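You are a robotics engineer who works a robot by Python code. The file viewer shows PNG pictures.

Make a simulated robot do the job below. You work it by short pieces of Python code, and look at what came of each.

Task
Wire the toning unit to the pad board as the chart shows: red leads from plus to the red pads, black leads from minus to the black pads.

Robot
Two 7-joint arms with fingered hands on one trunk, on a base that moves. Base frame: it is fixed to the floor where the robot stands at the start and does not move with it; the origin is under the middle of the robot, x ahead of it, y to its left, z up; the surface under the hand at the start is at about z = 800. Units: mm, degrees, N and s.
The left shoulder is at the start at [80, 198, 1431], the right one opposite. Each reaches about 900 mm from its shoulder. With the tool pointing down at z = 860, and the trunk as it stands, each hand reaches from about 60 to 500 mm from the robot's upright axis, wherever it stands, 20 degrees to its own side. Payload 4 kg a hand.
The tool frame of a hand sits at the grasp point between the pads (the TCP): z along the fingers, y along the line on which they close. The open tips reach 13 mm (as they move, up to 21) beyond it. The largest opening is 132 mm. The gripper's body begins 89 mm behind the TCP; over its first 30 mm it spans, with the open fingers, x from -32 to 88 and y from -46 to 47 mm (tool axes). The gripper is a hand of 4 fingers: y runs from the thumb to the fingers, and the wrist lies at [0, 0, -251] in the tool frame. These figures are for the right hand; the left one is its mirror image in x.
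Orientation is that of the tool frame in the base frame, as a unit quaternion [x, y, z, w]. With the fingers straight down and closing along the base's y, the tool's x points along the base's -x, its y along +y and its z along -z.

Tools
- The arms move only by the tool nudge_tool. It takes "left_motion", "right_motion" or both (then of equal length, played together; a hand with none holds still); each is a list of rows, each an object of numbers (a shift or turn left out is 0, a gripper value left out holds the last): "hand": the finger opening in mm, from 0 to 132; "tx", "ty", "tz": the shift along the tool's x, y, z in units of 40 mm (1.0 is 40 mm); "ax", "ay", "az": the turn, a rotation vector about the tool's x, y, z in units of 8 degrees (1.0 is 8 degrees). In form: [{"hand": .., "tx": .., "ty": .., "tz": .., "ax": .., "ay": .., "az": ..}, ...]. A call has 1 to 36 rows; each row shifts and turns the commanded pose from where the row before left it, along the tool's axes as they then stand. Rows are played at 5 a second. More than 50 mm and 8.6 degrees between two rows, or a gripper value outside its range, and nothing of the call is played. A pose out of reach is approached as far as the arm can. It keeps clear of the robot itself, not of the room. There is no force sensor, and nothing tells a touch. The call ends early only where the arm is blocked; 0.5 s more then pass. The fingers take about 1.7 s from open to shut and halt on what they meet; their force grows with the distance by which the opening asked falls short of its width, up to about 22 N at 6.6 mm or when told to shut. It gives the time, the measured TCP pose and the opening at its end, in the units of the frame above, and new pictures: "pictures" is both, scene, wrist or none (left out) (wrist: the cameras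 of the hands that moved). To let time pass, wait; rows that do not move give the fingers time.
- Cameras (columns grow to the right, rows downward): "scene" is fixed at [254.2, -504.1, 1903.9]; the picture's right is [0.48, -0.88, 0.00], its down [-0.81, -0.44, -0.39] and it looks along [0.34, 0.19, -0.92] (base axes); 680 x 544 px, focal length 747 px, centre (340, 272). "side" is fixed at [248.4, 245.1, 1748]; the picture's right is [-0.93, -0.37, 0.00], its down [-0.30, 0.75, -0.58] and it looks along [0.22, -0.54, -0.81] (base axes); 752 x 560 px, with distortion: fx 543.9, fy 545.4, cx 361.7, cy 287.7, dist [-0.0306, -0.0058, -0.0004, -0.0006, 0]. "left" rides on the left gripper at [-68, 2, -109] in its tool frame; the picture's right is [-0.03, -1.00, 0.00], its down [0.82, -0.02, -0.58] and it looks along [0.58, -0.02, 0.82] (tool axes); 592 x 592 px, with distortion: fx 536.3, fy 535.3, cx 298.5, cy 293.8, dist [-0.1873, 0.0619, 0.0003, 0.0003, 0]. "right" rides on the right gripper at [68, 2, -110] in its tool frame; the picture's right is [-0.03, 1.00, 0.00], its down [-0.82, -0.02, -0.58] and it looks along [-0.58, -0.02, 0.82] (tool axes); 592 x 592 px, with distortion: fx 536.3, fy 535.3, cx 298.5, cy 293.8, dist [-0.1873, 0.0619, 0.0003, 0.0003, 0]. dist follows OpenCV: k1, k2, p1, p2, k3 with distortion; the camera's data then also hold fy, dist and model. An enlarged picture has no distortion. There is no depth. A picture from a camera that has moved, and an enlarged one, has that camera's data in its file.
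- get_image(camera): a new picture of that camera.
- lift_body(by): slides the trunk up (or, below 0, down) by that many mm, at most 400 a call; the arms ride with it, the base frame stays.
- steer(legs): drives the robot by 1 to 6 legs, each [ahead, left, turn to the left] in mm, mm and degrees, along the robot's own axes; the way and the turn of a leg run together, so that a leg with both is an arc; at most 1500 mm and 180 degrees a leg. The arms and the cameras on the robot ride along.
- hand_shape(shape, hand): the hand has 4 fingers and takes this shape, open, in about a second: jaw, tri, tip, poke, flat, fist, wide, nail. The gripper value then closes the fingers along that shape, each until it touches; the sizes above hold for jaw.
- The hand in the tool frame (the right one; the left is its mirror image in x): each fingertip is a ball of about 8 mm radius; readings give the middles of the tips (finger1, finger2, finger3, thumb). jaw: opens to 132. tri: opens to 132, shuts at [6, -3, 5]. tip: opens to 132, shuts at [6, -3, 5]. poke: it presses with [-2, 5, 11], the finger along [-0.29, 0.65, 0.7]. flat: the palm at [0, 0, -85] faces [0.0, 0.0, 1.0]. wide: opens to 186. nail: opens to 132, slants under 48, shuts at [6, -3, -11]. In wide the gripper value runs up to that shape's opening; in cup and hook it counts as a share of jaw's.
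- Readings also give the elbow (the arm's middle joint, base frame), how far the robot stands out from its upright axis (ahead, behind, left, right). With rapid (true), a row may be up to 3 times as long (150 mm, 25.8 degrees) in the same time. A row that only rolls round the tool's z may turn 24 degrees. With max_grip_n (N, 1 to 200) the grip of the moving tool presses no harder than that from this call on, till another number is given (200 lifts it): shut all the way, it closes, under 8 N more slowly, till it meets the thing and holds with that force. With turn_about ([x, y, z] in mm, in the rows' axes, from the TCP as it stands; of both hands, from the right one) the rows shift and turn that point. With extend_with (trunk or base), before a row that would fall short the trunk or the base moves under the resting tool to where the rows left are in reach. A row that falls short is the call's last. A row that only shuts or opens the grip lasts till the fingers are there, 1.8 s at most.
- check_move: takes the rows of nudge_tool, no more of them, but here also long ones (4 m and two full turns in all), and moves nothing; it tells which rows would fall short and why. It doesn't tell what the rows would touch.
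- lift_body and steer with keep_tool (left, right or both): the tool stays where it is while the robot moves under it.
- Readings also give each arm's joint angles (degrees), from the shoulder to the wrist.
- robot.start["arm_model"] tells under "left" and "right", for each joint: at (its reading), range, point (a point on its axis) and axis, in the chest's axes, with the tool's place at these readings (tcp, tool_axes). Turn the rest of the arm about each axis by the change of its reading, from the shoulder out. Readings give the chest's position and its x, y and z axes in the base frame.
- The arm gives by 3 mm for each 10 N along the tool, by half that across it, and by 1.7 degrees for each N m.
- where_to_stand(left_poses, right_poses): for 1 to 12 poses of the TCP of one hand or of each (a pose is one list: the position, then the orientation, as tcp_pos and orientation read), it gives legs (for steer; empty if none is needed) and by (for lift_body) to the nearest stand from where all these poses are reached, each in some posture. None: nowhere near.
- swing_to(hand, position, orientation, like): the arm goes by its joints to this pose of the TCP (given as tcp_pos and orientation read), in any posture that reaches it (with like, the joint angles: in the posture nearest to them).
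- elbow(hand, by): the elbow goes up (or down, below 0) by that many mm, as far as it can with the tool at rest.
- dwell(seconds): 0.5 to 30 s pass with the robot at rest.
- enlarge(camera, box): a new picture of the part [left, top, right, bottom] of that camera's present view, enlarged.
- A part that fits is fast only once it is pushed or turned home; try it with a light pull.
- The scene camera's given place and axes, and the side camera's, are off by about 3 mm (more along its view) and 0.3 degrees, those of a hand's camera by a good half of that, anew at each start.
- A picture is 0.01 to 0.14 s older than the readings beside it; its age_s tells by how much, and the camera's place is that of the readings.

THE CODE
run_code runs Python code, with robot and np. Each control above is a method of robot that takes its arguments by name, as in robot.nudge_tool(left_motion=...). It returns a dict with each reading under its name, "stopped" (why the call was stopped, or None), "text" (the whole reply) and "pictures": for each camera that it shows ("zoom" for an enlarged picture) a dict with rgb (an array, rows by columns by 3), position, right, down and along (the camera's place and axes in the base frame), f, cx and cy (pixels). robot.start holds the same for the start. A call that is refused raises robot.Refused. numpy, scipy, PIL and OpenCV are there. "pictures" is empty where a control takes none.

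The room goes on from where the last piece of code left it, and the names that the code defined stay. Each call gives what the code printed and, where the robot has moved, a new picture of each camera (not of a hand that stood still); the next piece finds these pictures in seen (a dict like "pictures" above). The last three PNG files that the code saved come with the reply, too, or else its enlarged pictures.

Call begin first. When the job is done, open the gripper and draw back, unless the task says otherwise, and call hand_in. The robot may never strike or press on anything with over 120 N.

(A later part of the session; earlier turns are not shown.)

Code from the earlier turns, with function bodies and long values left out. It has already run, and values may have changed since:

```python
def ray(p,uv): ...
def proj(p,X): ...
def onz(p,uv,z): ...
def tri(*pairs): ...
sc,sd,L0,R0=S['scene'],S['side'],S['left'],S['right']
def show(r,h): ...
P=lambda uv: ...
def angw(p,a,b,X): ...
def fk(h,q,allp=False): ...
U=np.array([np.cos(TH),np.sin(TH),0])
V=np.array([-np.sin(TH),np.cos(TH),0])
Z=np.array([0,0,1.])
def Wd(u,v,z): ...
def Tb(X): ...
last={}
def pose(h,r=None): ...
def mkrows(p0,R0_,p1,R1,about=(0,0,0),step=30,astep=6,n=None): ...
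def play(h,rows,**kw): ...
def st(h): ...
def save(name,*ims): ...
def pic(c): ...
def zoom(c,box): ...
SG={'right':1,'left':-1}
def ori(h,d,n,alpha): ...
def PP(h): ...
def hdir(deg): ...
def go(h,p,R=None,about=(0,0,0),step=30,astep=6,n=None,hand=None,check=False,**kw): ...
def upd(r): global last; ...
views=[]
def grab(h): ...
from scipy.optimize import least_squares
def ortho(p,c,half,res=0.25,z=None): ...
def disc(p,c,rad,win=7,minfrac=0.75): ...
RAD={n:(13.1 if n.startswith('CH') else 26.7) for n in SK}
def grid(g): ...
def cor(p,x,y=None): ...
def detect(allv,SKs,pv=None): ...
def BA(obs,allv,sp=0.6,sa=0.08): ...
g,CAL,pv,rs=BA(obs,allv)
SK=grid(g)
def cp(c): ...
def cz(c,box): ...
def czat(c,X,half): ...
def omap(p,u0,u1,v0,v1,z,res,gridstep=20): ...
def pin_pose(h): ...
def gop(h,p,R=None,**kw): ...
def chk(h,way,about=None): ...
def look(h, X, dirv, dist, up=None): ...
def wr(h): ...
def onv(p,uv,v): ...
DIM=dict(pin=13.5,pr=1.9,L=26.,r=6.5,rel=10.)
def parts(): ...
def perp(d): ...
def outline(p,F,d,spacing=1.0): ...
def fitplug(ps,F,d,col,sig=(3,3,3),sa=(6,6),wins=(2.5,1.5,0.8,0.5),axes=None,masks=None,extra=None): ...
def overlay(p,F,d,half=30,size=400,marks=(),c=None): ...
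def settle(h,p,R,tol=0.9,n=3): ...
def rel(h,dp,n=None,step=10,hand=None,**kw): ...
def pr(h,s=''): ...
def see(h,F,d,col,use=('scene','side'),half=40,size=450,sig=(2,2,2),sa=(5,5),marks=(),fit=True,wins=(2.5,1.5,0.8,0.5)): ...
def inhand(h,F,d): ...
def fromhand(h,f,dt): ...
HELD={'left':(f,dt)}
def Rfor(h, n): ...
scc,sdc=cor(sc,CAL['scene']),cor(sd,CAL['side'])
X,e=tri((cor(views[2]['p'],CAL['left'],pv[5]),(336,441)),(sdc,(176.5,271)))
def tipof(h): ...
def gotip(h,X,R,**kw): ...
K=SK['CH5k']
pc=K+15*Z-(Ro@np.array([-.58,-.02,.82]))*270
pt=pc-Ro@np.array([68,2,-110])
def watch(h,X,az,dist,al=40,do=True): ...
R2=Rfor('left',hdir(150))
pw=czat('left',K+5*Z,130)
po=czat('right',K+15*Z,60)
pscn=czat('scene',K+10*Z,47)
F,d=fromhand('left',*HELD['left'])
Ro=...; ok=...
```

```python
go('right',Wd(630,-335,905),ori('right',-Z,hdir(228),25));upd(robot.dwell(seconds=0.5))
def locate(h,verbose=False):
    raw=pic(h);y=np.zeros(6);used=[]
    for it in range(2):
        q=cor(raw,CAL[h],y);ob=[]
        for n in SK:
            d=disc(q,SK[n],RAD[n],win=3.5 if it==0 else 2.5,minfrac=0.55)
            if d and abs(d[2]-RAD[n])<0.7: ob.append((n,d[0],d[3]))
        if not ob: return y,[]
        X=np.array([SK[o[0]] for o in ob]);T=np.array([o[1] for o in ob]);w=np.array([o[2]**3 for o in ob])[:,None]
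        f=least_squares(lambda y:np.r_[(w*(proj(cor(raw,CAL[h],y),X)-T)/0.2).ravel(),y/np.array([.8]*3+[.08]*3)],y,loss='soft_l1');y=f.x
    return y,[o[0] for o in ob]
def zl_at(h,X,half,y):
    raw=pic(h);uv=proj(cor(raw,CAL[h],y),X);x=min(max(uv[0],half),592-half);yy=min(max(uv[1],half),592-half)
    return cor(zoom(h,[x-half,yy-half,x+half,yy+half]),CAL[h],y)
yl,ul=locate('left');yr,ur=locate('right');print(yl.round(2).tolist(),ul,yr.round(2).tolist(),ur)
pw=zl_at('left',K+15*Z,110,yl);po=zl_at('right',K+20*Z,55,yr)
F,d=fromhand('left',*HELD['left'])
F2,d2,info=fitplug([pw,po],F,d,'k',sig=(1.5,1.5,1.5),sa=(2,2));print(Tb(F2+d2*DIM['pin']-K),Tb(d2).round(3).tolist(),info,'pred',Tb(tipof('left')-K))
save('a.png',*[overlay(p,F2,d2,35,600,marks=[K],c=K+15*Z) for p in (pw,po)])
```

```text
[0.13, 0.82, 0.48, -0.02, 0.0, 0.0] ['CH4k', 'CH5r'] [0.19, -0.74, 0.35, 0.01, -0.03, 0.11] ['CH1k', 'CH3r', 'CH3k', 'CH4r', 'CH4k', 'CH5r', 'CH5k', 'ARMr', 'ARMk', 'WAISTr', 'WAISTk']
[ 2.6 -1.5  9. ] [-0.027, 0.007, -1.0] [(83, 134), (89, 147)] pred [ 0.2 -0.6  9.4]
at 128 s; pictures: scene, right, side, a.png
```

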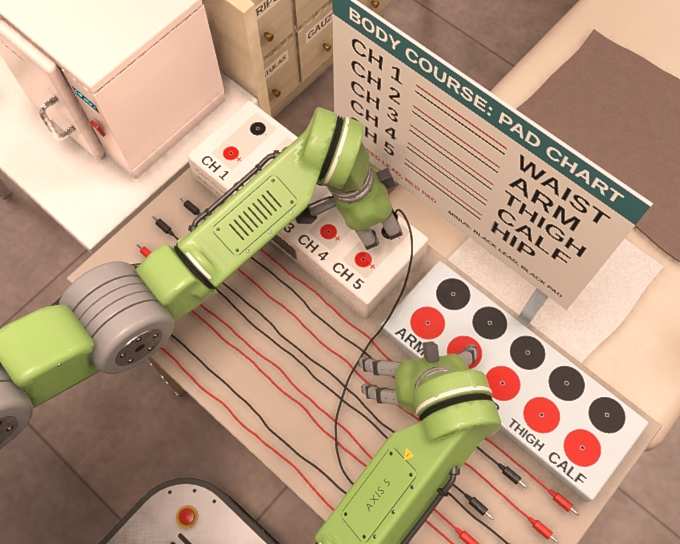

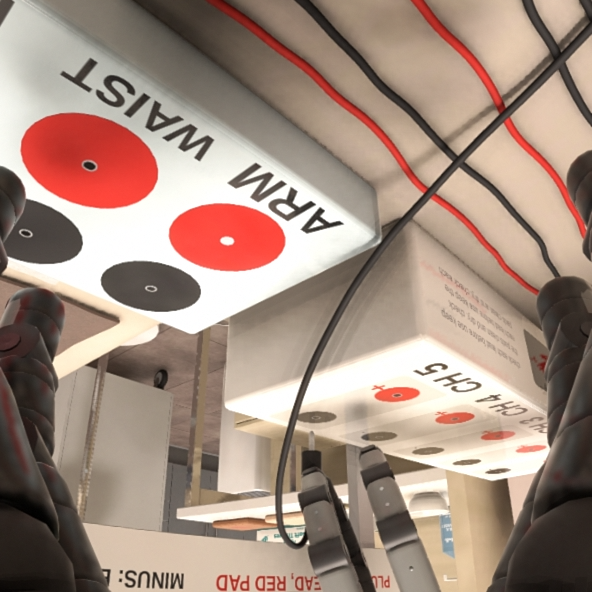

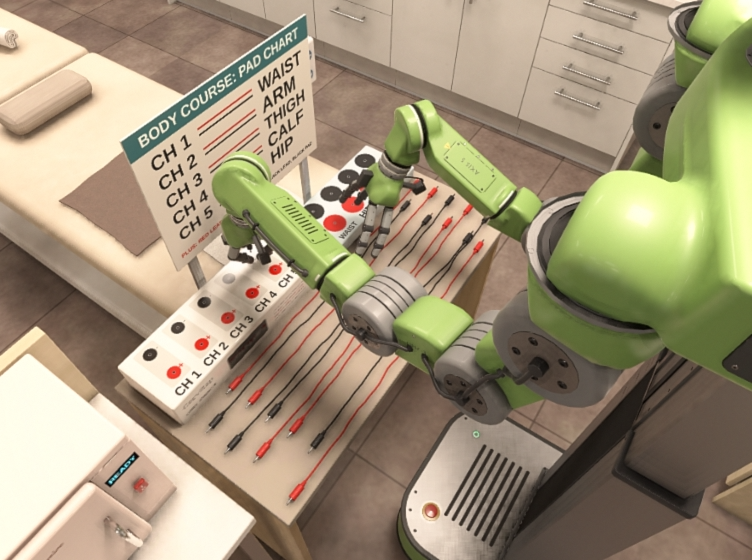

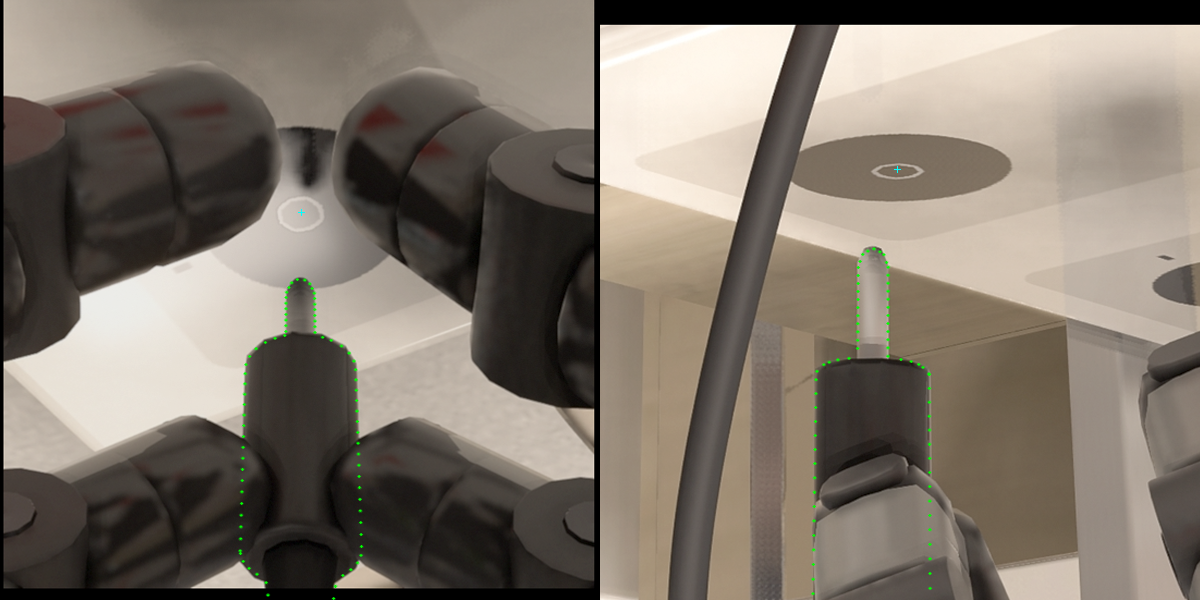

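```python
OTH={'left':'right','right':'left'}
def measure(h,K,col,guess=None,sig=1.5,sa=2,wins=(2.5,1.5,0.8,0.5)):
    o=OTH[h]
    yl,ul=locate(h);yr,ur=locate(o)
    F,d=fromhand(h,*HELD[h]) if guess is None else guess
    pw=zl_at(h,F+3*d,110,yl)
    dist=np.linalg.norm(pose(o)[0]-K)+120
    po=zl_at(o,F+3*d,max(50,int(536*33/dist)),yr)
    F2,d2,info=fitplug([pw,po],F,d,col,sig=(sig,)*3,sa=(sa,sa),wins=wins)
    e=F2+d2*DIM['pin']-K
    print('  tip',Tb(e),'tilt',np.degrees(Tb(d2)[:2]),info,'discs',len(ul),len(ur),'read',Tb(pin_pose(h)[0]-K))
    return dict(F=F2,d=d2,e=e,info=info,pw=pw,po=po,K=K,nd=(len(ul),len(ur)))
def mim(m,size=450,half=30): return np.hstack([overlay(p,m['F'],m['d'],half,size,marks=[m['K']],c=m['K']+12*Z) for p in (m['pw'],m['po'])])
def stepm(h,m,dp,col,**kw):
    rel(h,dp,step=3);upd(robot.dwell(seconds=0.5))
    return measure(h,m['K'],col,guess=(m['F']+dp,m['d']),**kw)
m=dict(F=F2,d=d2,e=F2+d2*DIM['pin']-K,K=K)
for i in range(4):
    m=stepm('left',m,2.5*Z-m['e'],'k')
    if np.linalg.norm(m['e'][:2])<0.4:break
save('a.png',mim(m,600))
```

```text
tip [0.1 0.2 2.6] tilt [-0.9  0.9] [(94, 135), (88, 149)] discs 2 10 read [-4.4  2.8 36.1]
at 129 s; pictures: scene, left, side, a.png
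```

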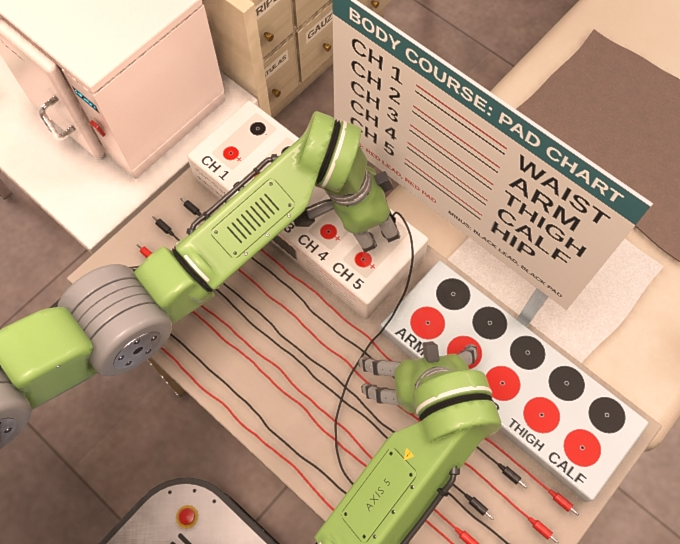

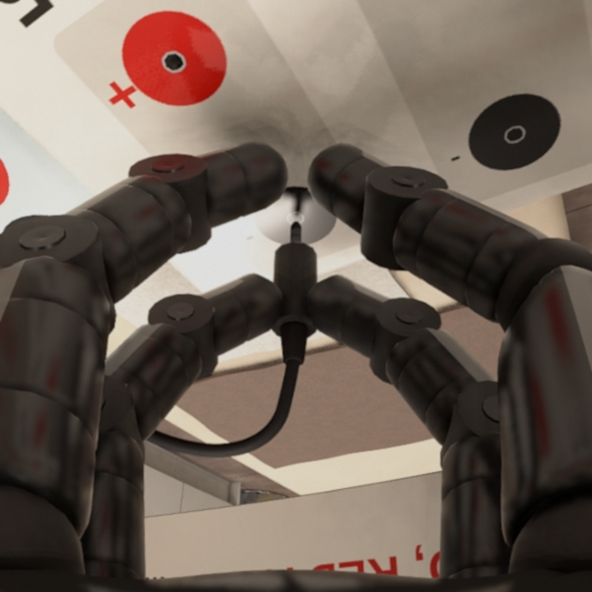

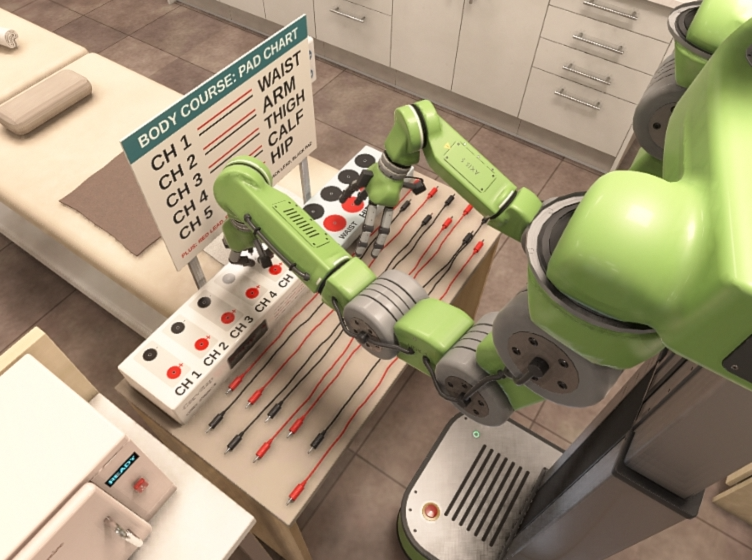

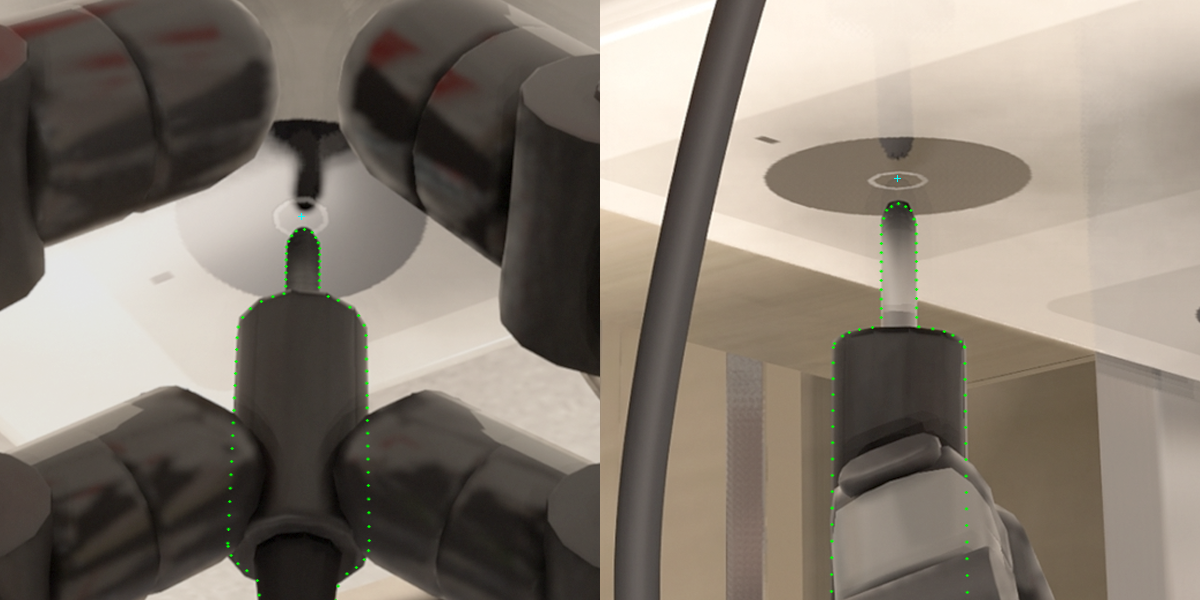

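```python
_outline0=outline
ZCLIP=[None]
def outline(p,F,d,spacing=1.0):
    X,N,K_=_outline0(p,F,d,spacing)
    if ZCLIP[0] is not None:
        k=~((K_==0)&(X[:,2]<ZCLIP[0]+0.4));X,N,K_=X[k],N[k],K_[k]
    return X,N,K_
ZCLIP[0]=K[2]
ims=[]
for dz in (5,4,4):
    m=stepm('left',m,-dz*Z-m['e']*[1,1,0]*(dz==5),'k');ims.append(mim(m,450))
    if np.linalg.norm(m['e'][:2])>1.5 or m['d'][2]>-0.99: break
save('a.png',np.vstack(ims))
```

```text
tip [-0.   0.  -2.3] tilt [-1.3  0.4] [(82, 119), (73, 133)] discs 3 11 read [-3.   2.7 31.4]
  tip [-0.  -0.  -3.9] tilt [-1.2  0.2] [(67, 113), (65, 128)] discs 3 10 read [-3.3  2.9 30.1]
  tip [-0.1  0.  -7.2] tilt [-1.   0.6] [(60, 104), (56, 117)] discs 3 10 read [-4.4  1.9 25.8]
at 133 s; pictures: scene, left, side, a.png
```

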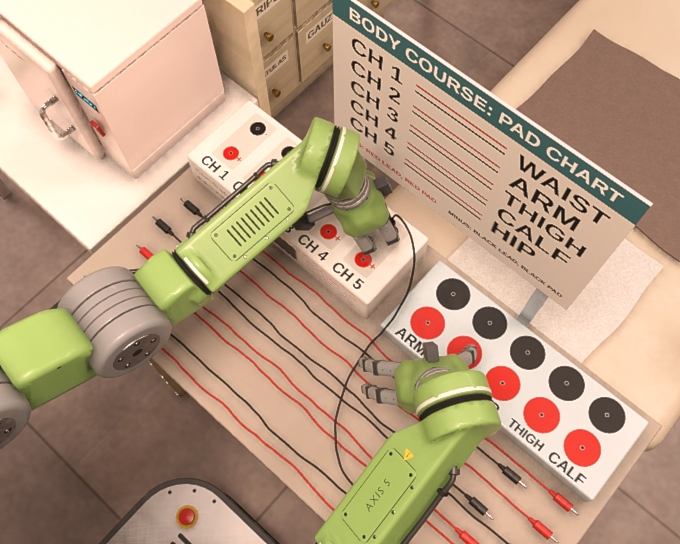

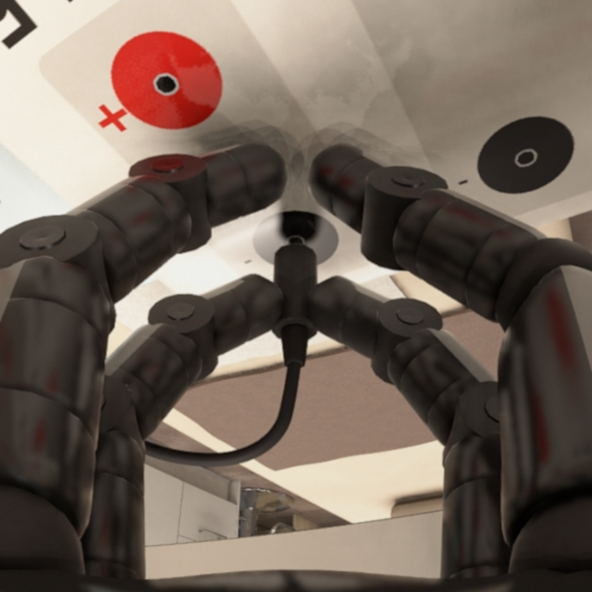

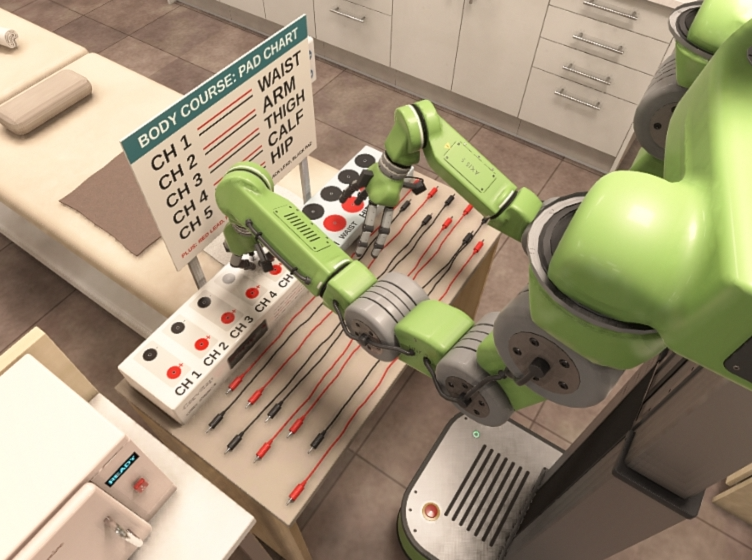

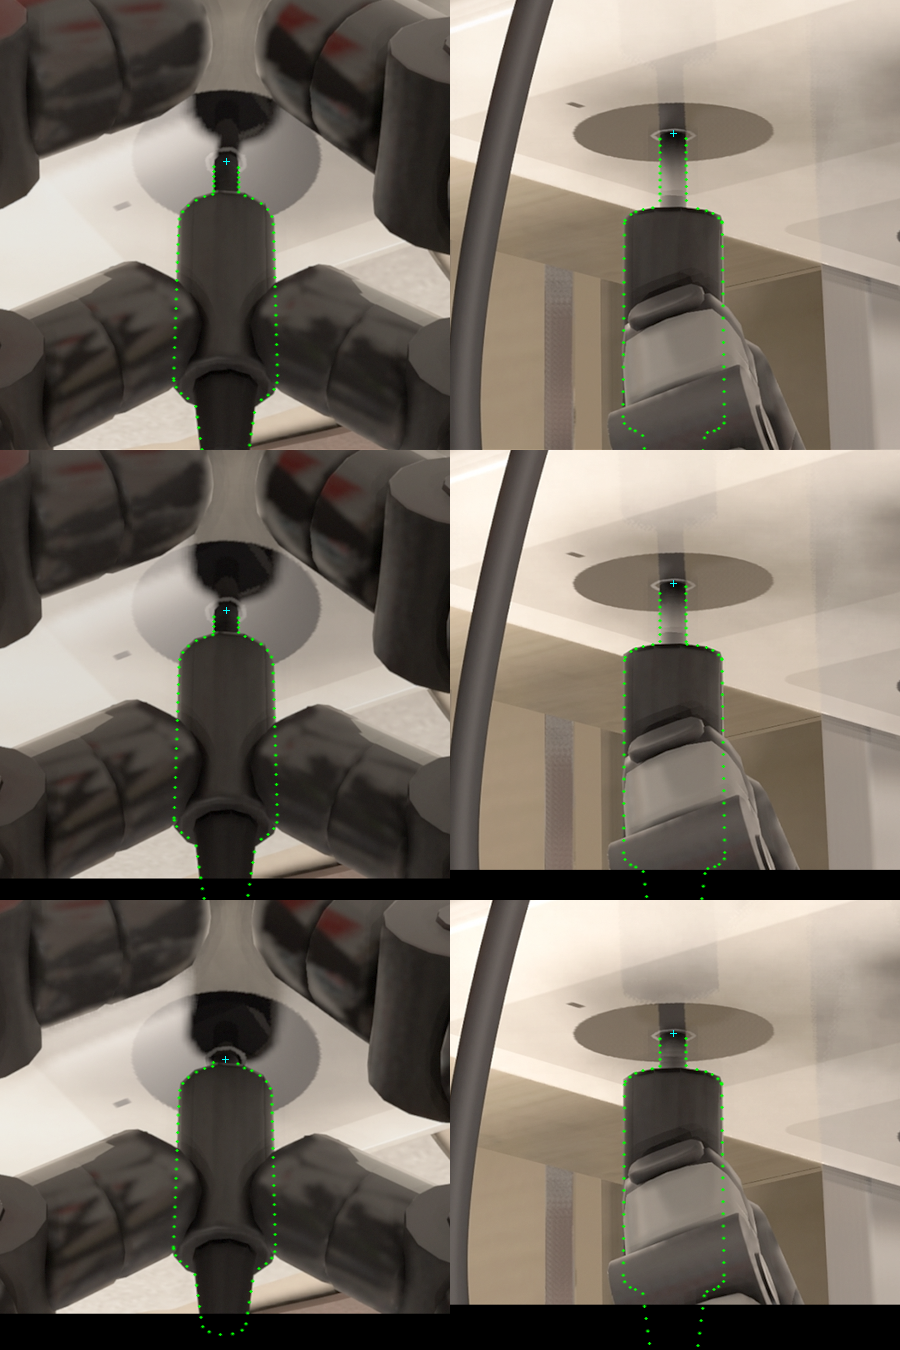

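```python
ims=[]
for dz in (4,3):
    m=stepm('left',m,-dz*Z,'k');ims.append(np.hstack([mim(m,450),overlay(zl_at('right',K+15*Z+20*hdir(150),70,locate('right')[0]),None,None,45,450,c=K+12*Z+20*hdir(150))]))
    print(last['left_fingertips'])
save('a.png',np.vstack(ims))
```

```text
tip [-0.1 -0.  -8.6] tilt [-1.8  0.5] [(55, 102), (51, 113)] discs 3 9 read [-4.1  2.1 25.4]
[[-17.4, 9.6, 6.0], [18.2, 9.5, 5.3], [17.9, -10.2, 5.8], [-17.8, -10.3, 5.2]]
  tip [-0.1  0.  -9.1] tilt [-2.   1.1] [(58, 102), (48, 112)] discs 3 10 read [-2.7  2.7 24.4]
[[-17.4, 9.6, 6.0], [16.9, 10.7, 5.7], [17.9, -10.2, 5.8], [-17.8, -10.3, 5.2]]
at 135 s; pictures: scene, side, a.png
```

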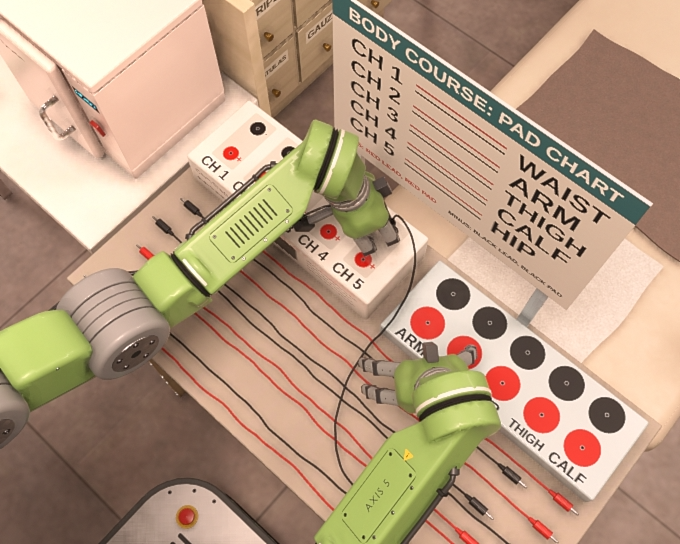

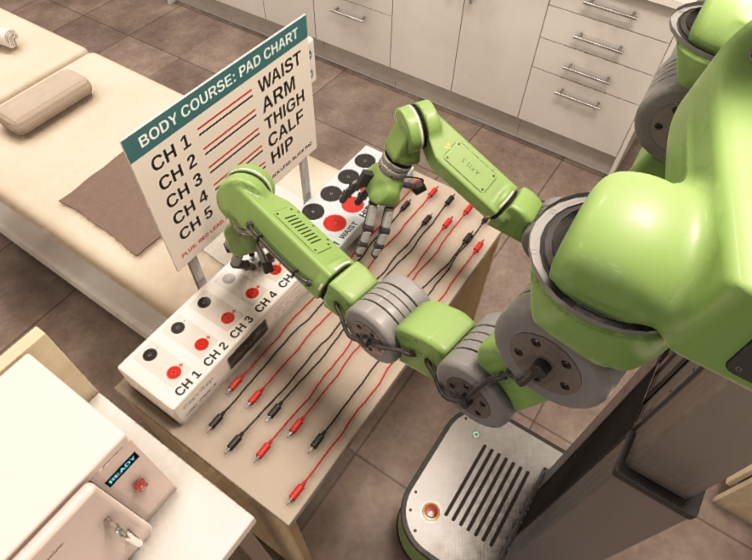

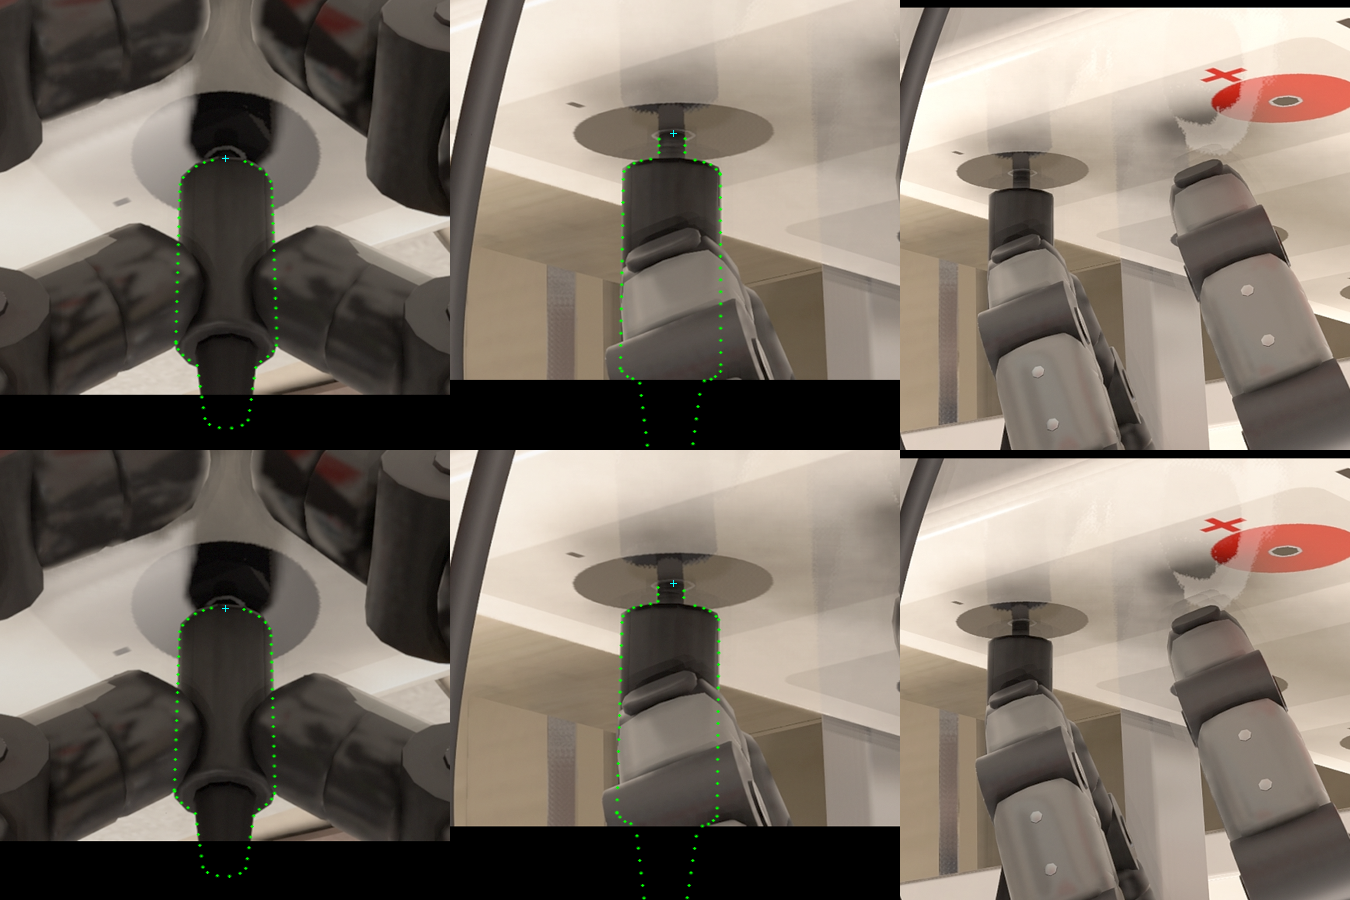

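```python
ims=[]
print(last['text'])
for dp in (1.2*hdir(150),-2*Z+0.6*hdir(150)):
    rel('left',dp,n=1);upd(robot.dwell(seconds=0.5));m=measure('left',K,'k',guess=(m['F'],m['d']));ims.append(mim(m,450));st('left')
    print(last['left_fingertips'])
save('a.png',np.vstack(ims))
```

```text
t: 135.4
left_tcp_pos: [707.8, -307.9, 899.2]
left_orientation: [0.921, -0.359, 0.145, 0.053]
left_width: 4.9
left_shape: jaw
left_fingertips: [[-17.4, 9.6, 6.0], [16.9, 10.7, 5.7], [17.9, -10.2, 5.8], [-17.8, -10.3, 5.2]]
left_joint angles: [-9.2, 18.8, 37.9, 45.6, 153.8, 103.1, 37.0]
left_elbow: [363.2, -146.2, 1107.2]
right_tcp_pos: [541.6, -462.0, 905.9]
right_orientation: [-0.3, 0.929, 0.066, 0.206]
right_width: 132.0
right_shape: jaw
right_fingertips: [[18.0, 73.5, 5.5], [-18.5, 73.0, 4.5], [-18.2, -74.5, 5.4], [17.8, -73.9, 5.1]]
right_joint angles: [-1.7, -6.1, 33.3, 89.3, 156.1, 121.5, 7.3]
right_elbow: [173.1, -466.6, 1030.6]
trunk travel left (down, up): [-740.0, 100.0]
robot x, y, heading: [45.4, -244.4, -12.4]
stands out: [703.0, 275.0, 275.0, 275.0]
chest position: [45.8, -244.4, 1330.2]
chest axes: [[0.9772, -0.2125, -0.001], [0.2125, 0.9772, 0.0002], [0.0009, -0.0004, 1.0]]
  tip [-0.1  0.  -9.4] tilt [-1.7  0.7] [(62, 102), (52, 111)] discs 3 9 read [-2.9  3.1 24. ]
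left t 136.2 uvz [ 757.2 -148.4  898.8] z [0.267, -0.148, -0.952] x [0.823, -0.48, 0.305] w 4.8 q [-9.1, 18.7, 37.9, 45.7, 153.9, 103.0, 37.0] elb [ 384.8  -63.8 1110.5]
[[-17.4, 9.6, 6.0], [16.9, 10.7, 5.7], [17.9, -10.2, 5.8], [-17.8, -10.3, 5.2]]
  tip [ -0.2   0.  -11.8] tilt [-0.8 -0.4] [(64, 100), (48, 103)] discs 3 9 read [-4.4  2.1 21.4]
left t 137.0 uvz [ 755.7 -149.3  896.1] z [0.269, -0.148, -0.952] x [0.822, -0.48, 0.307] w 4.8 q [-9.0, 18.5, 37.8, 45.8, 154.0, 102.9, 36.9] elb [ 385.6  -63.9 1106.9]
[[-18.6, 10.3, 5.0], [16.9, 10.7, 5.7], [17.9, -10.2, 5.8], [-17.8, -10.3, 5.2]]
at 137 s; pictures: scene, side, a.png
```

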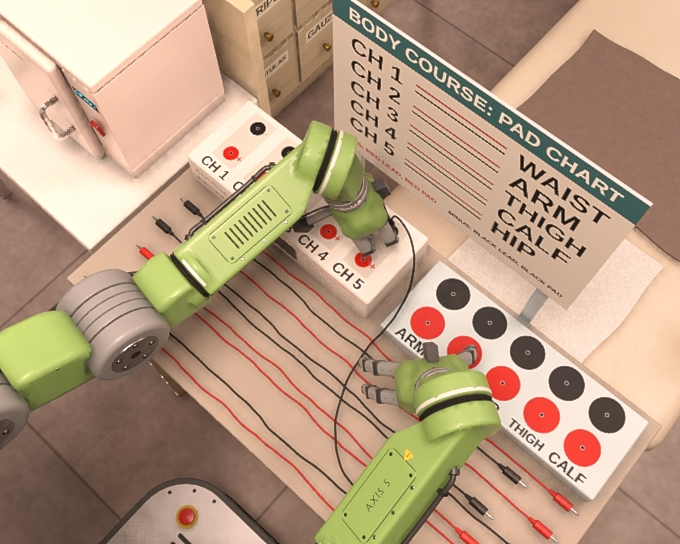

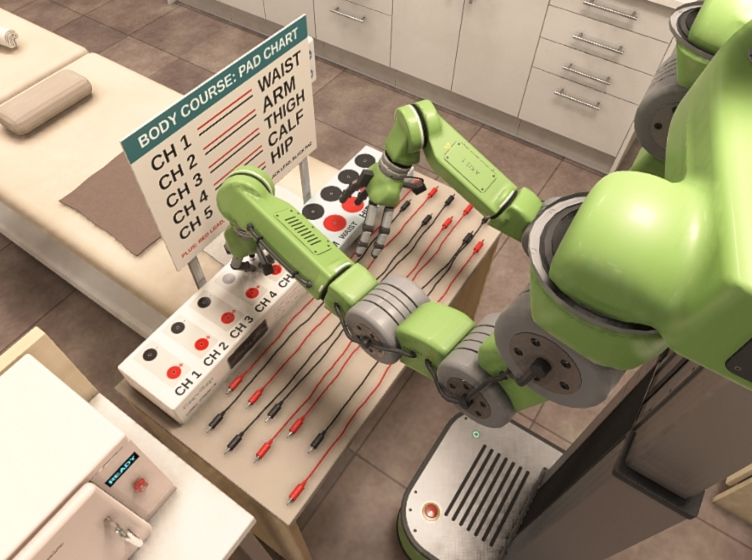

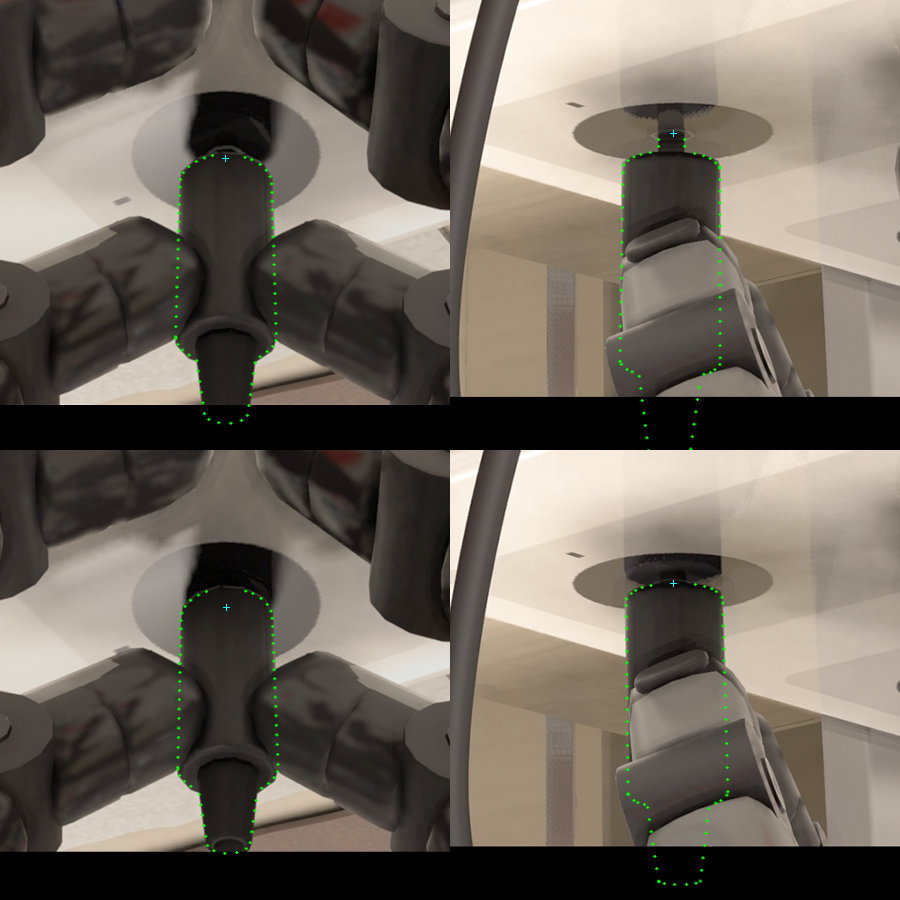

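```python
ims=[]
for dp in (-2*Z+0.4*hdir(150),-1.5*Z+0.3*hdir(150)):
    rel('left',dp,n=1);upd(robot.dwell(seconds=0.5));m=measure('left',K,'k',guess=(m['F'],m['d']));st('left')
    ims.append(np.hstack([mim(m,450),overlay(zl_at('right',K+15*Z+20*hdir(150),70,locate('right')[0]),None,None,45,450,c=K+12*Z+20*hdir(150))]))
    print(last['left_fingertips'])
save('a.png',np.vstack(ims))
```

```text
tip [ -0.2   0.1 -12.6] tilt [-0.1  0.4] [(60, 101), (51, 104)] discs 3 9 read [-5.2  3.2 20.4]
left t 138.0 uvz [ 754.9 -148.2  895.1] z [0.269, -0.148, -0.952] x [0.821, -0.482, 0.307] w 6.2 q [-9.1, 18.4, 37.8, 45.9, 154.0, 102.7, 37.1] elb [ 384.6  -62.5 1107. ]
[[-18.6, 10.3, 5.0], [16.9, 10.7, 5.7], [17.9, -10.2, 5.8], [-17.8, -10.3, 5.2]]
  tip [ -0.1   0.1 -12.6] tilt [0.1 0.3] [(60, 101), (48, 103)] discs 3 10 read [-5.1  3.3 20.5]
left t 138.9 uvz [ 755.  -148.1  895.3] z [0.266, -0.144, -0.953] x [0.823, -0.481, 0.302] w 4.6 q [-9.1, 18.7, 37.6, 45.5, 153.8, 102.7, 37.1] elb [ 387.   -64.6 1108.8]
[[-18.1, 11.2, 5.2], [16.9, 10.7, 5.7], [17.9, -10.2, 5.8], [-17.8, -10.3, 5.2]]
at 139 s; pictures: scene, side, a.png
```

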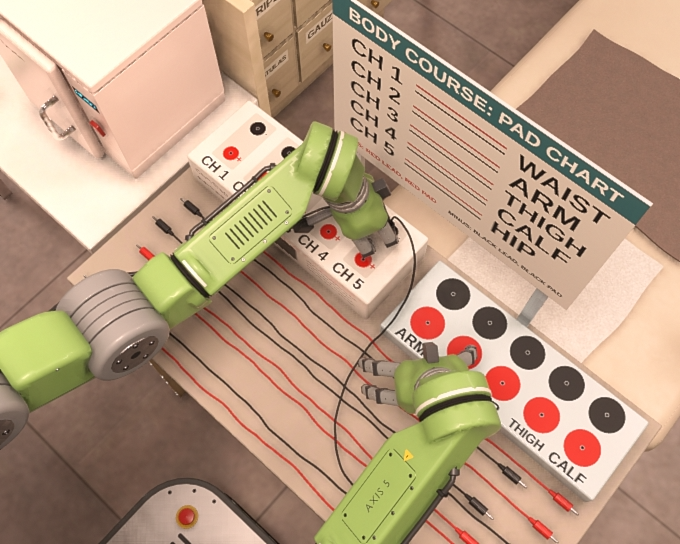

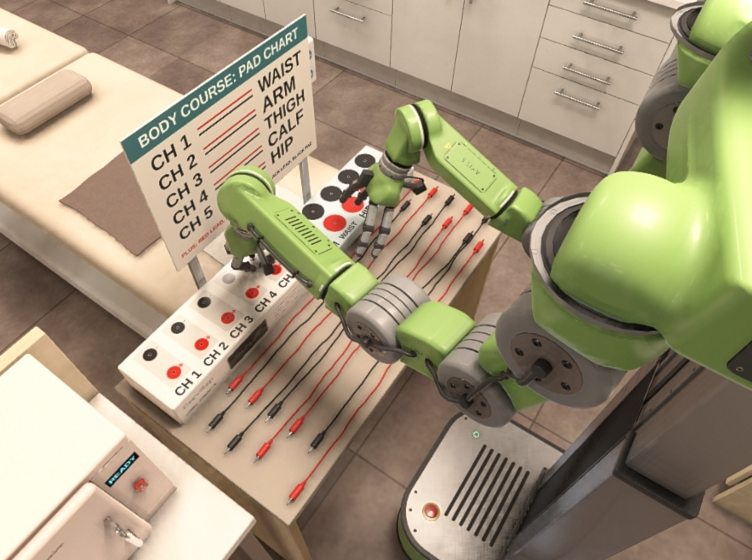

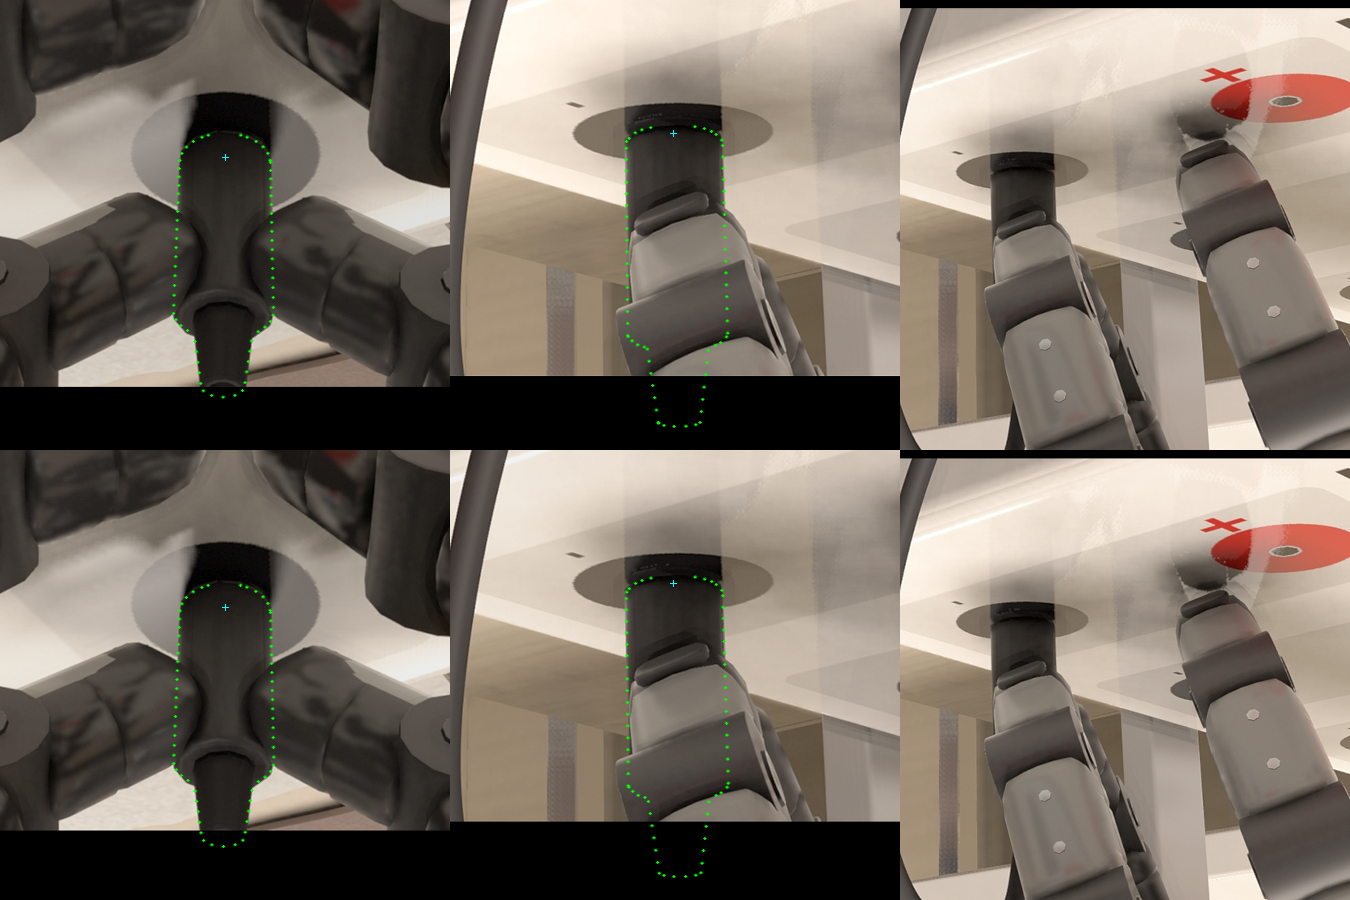

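```python
for i in range(4):
    rel('left',2.5*Z-0.5*hdir(150),n=1);upd(robot.dwell(seconds=0.5));m=measure('left',K,'k',guess=(m['F'],m['d']))
    print(last['left_fingertips'],Tb(pose('left')[1][:,2]).round(3).tolist(),locate('left')[0].round(1))
    if m['e'][2]>-12.2:break
save('a.png',np.hstack([mim(m,450),overlay(zl_at('right',K+15*Z+20*hdir(150),70,locate('right')[0]),None,None,45,450,c=K+12*Z+20*hdir(150))]))
```

```text
tip [ -0.    0.1 -12.6] tilt [0.5 0.7] [(64, 101), (47, 103)] discs 3 9 read [-5.3  3.1 20.6]
[[-18.2, 9.8, 5.5], [16.9, 10.7, 5.7], [17.9, -10.2, 5.8], [-18.1, -10.4, 5.2]] [0.263, -0.147, -0.953] [ 0.9  1.2 -0.4 -0.   0.  -0. ]
  tip [ -0.    0.1 -12.6] tilt [0.4 0.4] [(59, 101), (46, 103)] discs 3 9 read [-5.2  3.3 20.7]
[[-18.2, 9.8, 5.5], [16.9, 10.7, 5.7], [17.9, -10.2, 5.8], [-18.1, -10.4, 5.2]] [0.263, -0.145, -0.954] [ 0.   0.3 -0.2 -0.  -0.   0. ]
  tip [ -0.    0.1 -12.7] tilt [0.2 0.1] [(60, 101), (46, 104)] discs 3 9 read [-4.1  2.6 21.3]
[[-18.1, 11.3, 5.6], [16.9, 10.7, 5.7], [18.2, -11.2, 6.0], [-18.1, -10.4, 5.2]] [0.26, -0.145, -0.955] [ 1.9  0.   1.  -0.  -0.   0.1]
  tip [ -0.    0.  -12.6] tilt [0.5 0. ] [(58, 102), (48, 103)] discs 3 10 read [-4.3  2.7 21.5]
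[[-18.2, 10.9, 5.3], [16.9, 10.7, 5.7], [18.0, -10.8, 5.0], [-18.1, -10.4, 5.2]] [0.256, -0.144, -0.956] [ 0.7  0.9  0.  -0.   0.   0. ]
at 143 s; pictures: scene, side, a.png
```

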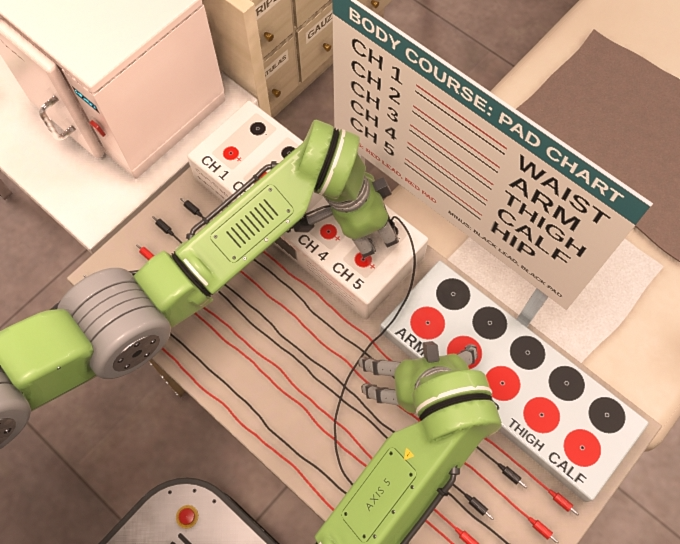

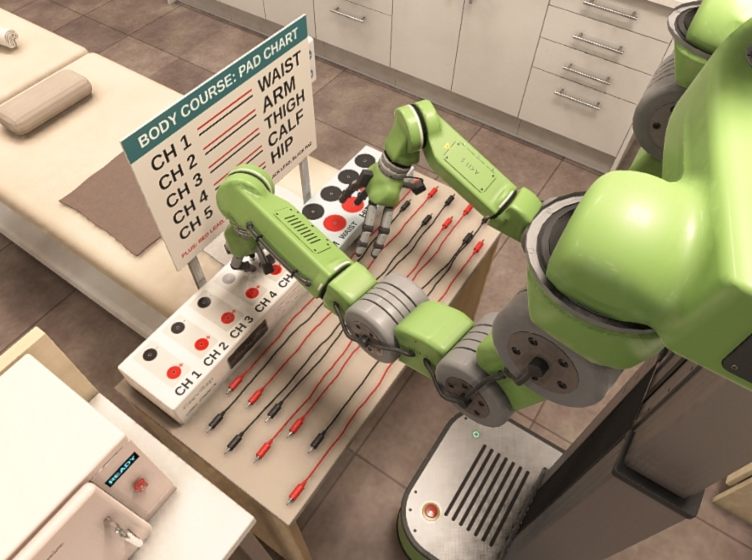

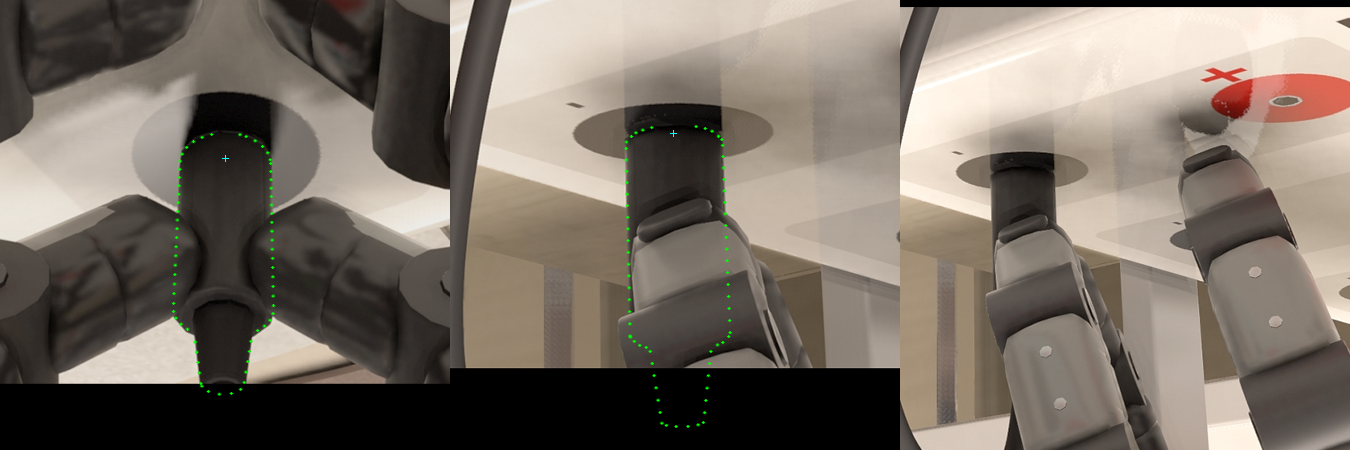

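```python
play('left',[{'hand':21},{}]);pr('left');m=measure('left',K,'k',guess=(m['F'],m['d']))
n_=hdir(150);R3=ori('left',-Z,n_,9.5)
gop('left',K+21.5*Z,R3,astep=3);settle('left',K+21.5*Z,R3);pr('left');st('left')
play('left',[{'hand':15}]);play('left',[{'hand':5},{},{}])
m=measure('left',K,'k',guess=(m['F'],m['d']));ims=[]
for i in range(3):
    rel('left',-2.5*Z+0.3*n_,n=1);upd(robot.dwell(seconds=0.5));m=measure('left',K,'k',guess=(m['F'],m['d']))
save('a.png',np.hstack([mim(m,450),overlay(zl_at('right',K+15*Z+20*hdir(150),70,locate('right')[0]),None,None,45,450,c=K+12*Z+20*hdir(150))]))
```

```text
t 144.6 [ 771.1 -157.5  898.3] w 20.0
  tip [ -0.2   0.1 -12.6] tilt [-2.  2.] [(58, 102), (56, 103)] discs 3 10 read [-5.2  3.3 22.9]
 t 147.3 [ 775.4 -161.4  898.7] w 20.1
left t 147.3 uvz [ 759.4 -152.1  900.6] z [0.139, -0.09, -0.986] x [0.854, -0.494, 0.166] w 20.1 q [-10.3, 29.1, 34.0, 35.5, 148.8, 108.8, 35.4] elb [ 417.5  -73.  1137.1]
  tip [ -0.4   0.3 -12.6] tilt [-1.4  1.4] [(76, 99), (56, 104)] discs 3 10 read [-0.1 -0.2 21.2]
  tip [ -0.5   0.3 -12.6] tilt [-1.9  1.6] [(77, 99), (52, 104)] discs 3 11 read [ 0.  -0.2 20.9]
  tip [ -0.5   0.4 -12.6] tilt [-1.8  2.1] [(79, 100), (55, 103)] discs 3 10 read [ 0.1  0.2 20.4]
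  tip [ -0.6   0.4 -12.6] tilt [-2.8  2.5] [(74, 100), (51, 104)] discs 3 9 read [ 0.6 -0.  20. ]
at 153 s; pictures: scene, left, side, a.png
```

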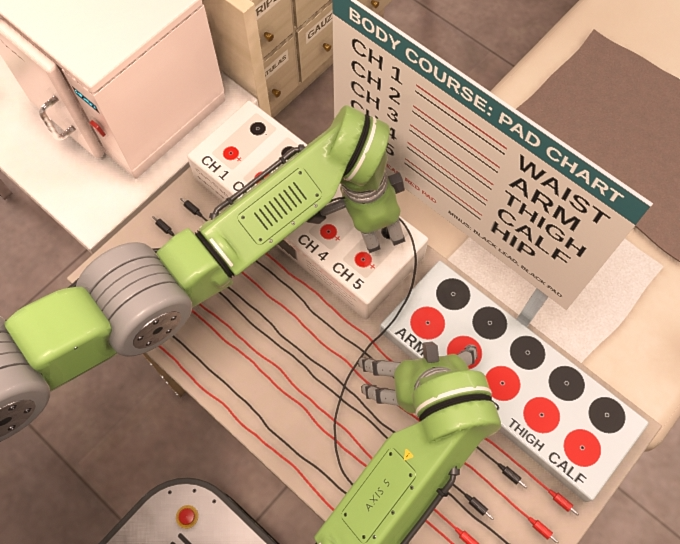

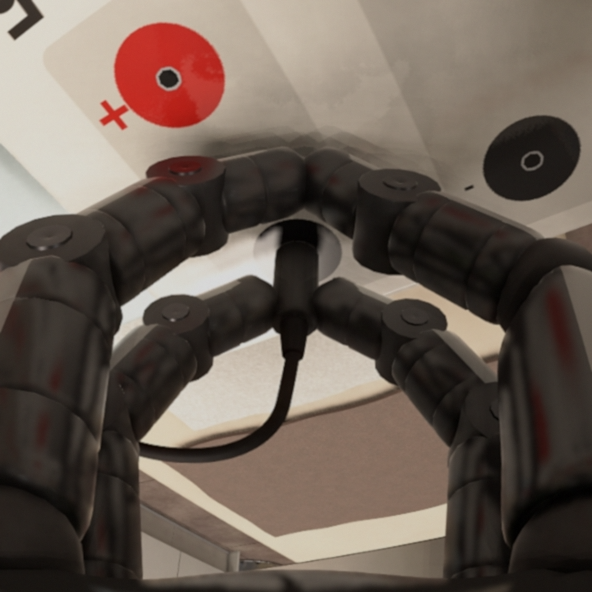

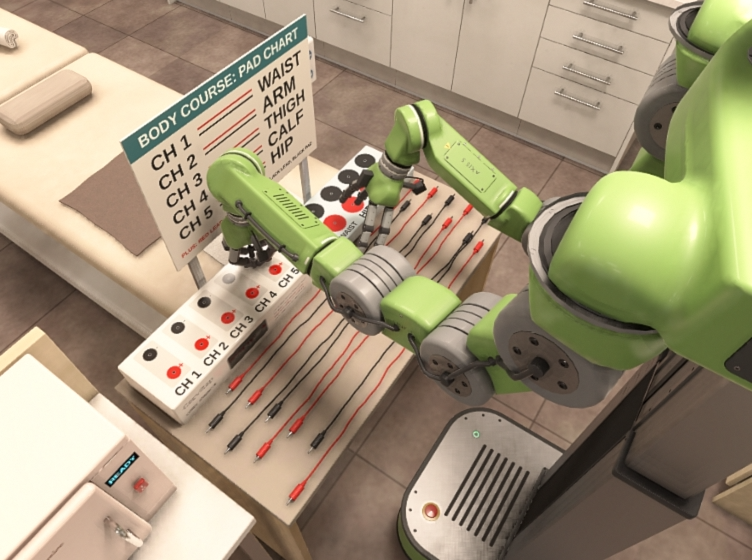

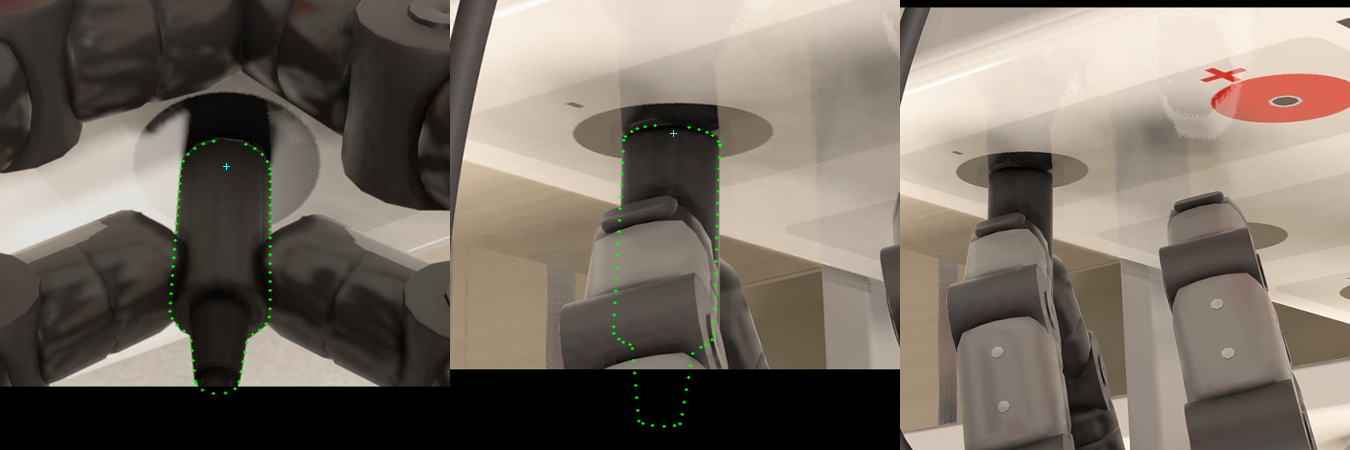

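```python
rel('left',6.8*Z-0.9*n_,n=2);play('left',[{'hand':26},{}])
rel('left',25*n_+8*Z,step=8);m=measure('left',K,'k',guess=(m['F'],m['d']))
rel('left',50*n_+50*Z,step=20)
go('right',Wd(560,-450,930),ori('right',-Z,hdir(228),25))
gop('left',Wd(600,60,950),ori('left',-Z,hdir(130),16));st('left')
DONE={'CH5k':8}
```

```text
tip [ -0.1   0.1 -12.7] tilt [-0.3  1.5] [(92, 100), (77, 104)] discs 3 12 read [-21.9  12.5  30.6]
left t 161.0 uvz [588.4  76.6 950.5] z [0.177, -0.209, -0.962] x [0.614, -0.74, 0.274] w 25.2 q [23.4, -19.1, 74.4, 56.7, 145.0, 135.8, -29.3] elb [ 268.2   10.6 1111.9]
at 161 s; pictures: scene, right, left, side, 405_zoom.png, 407_zoom.png
```

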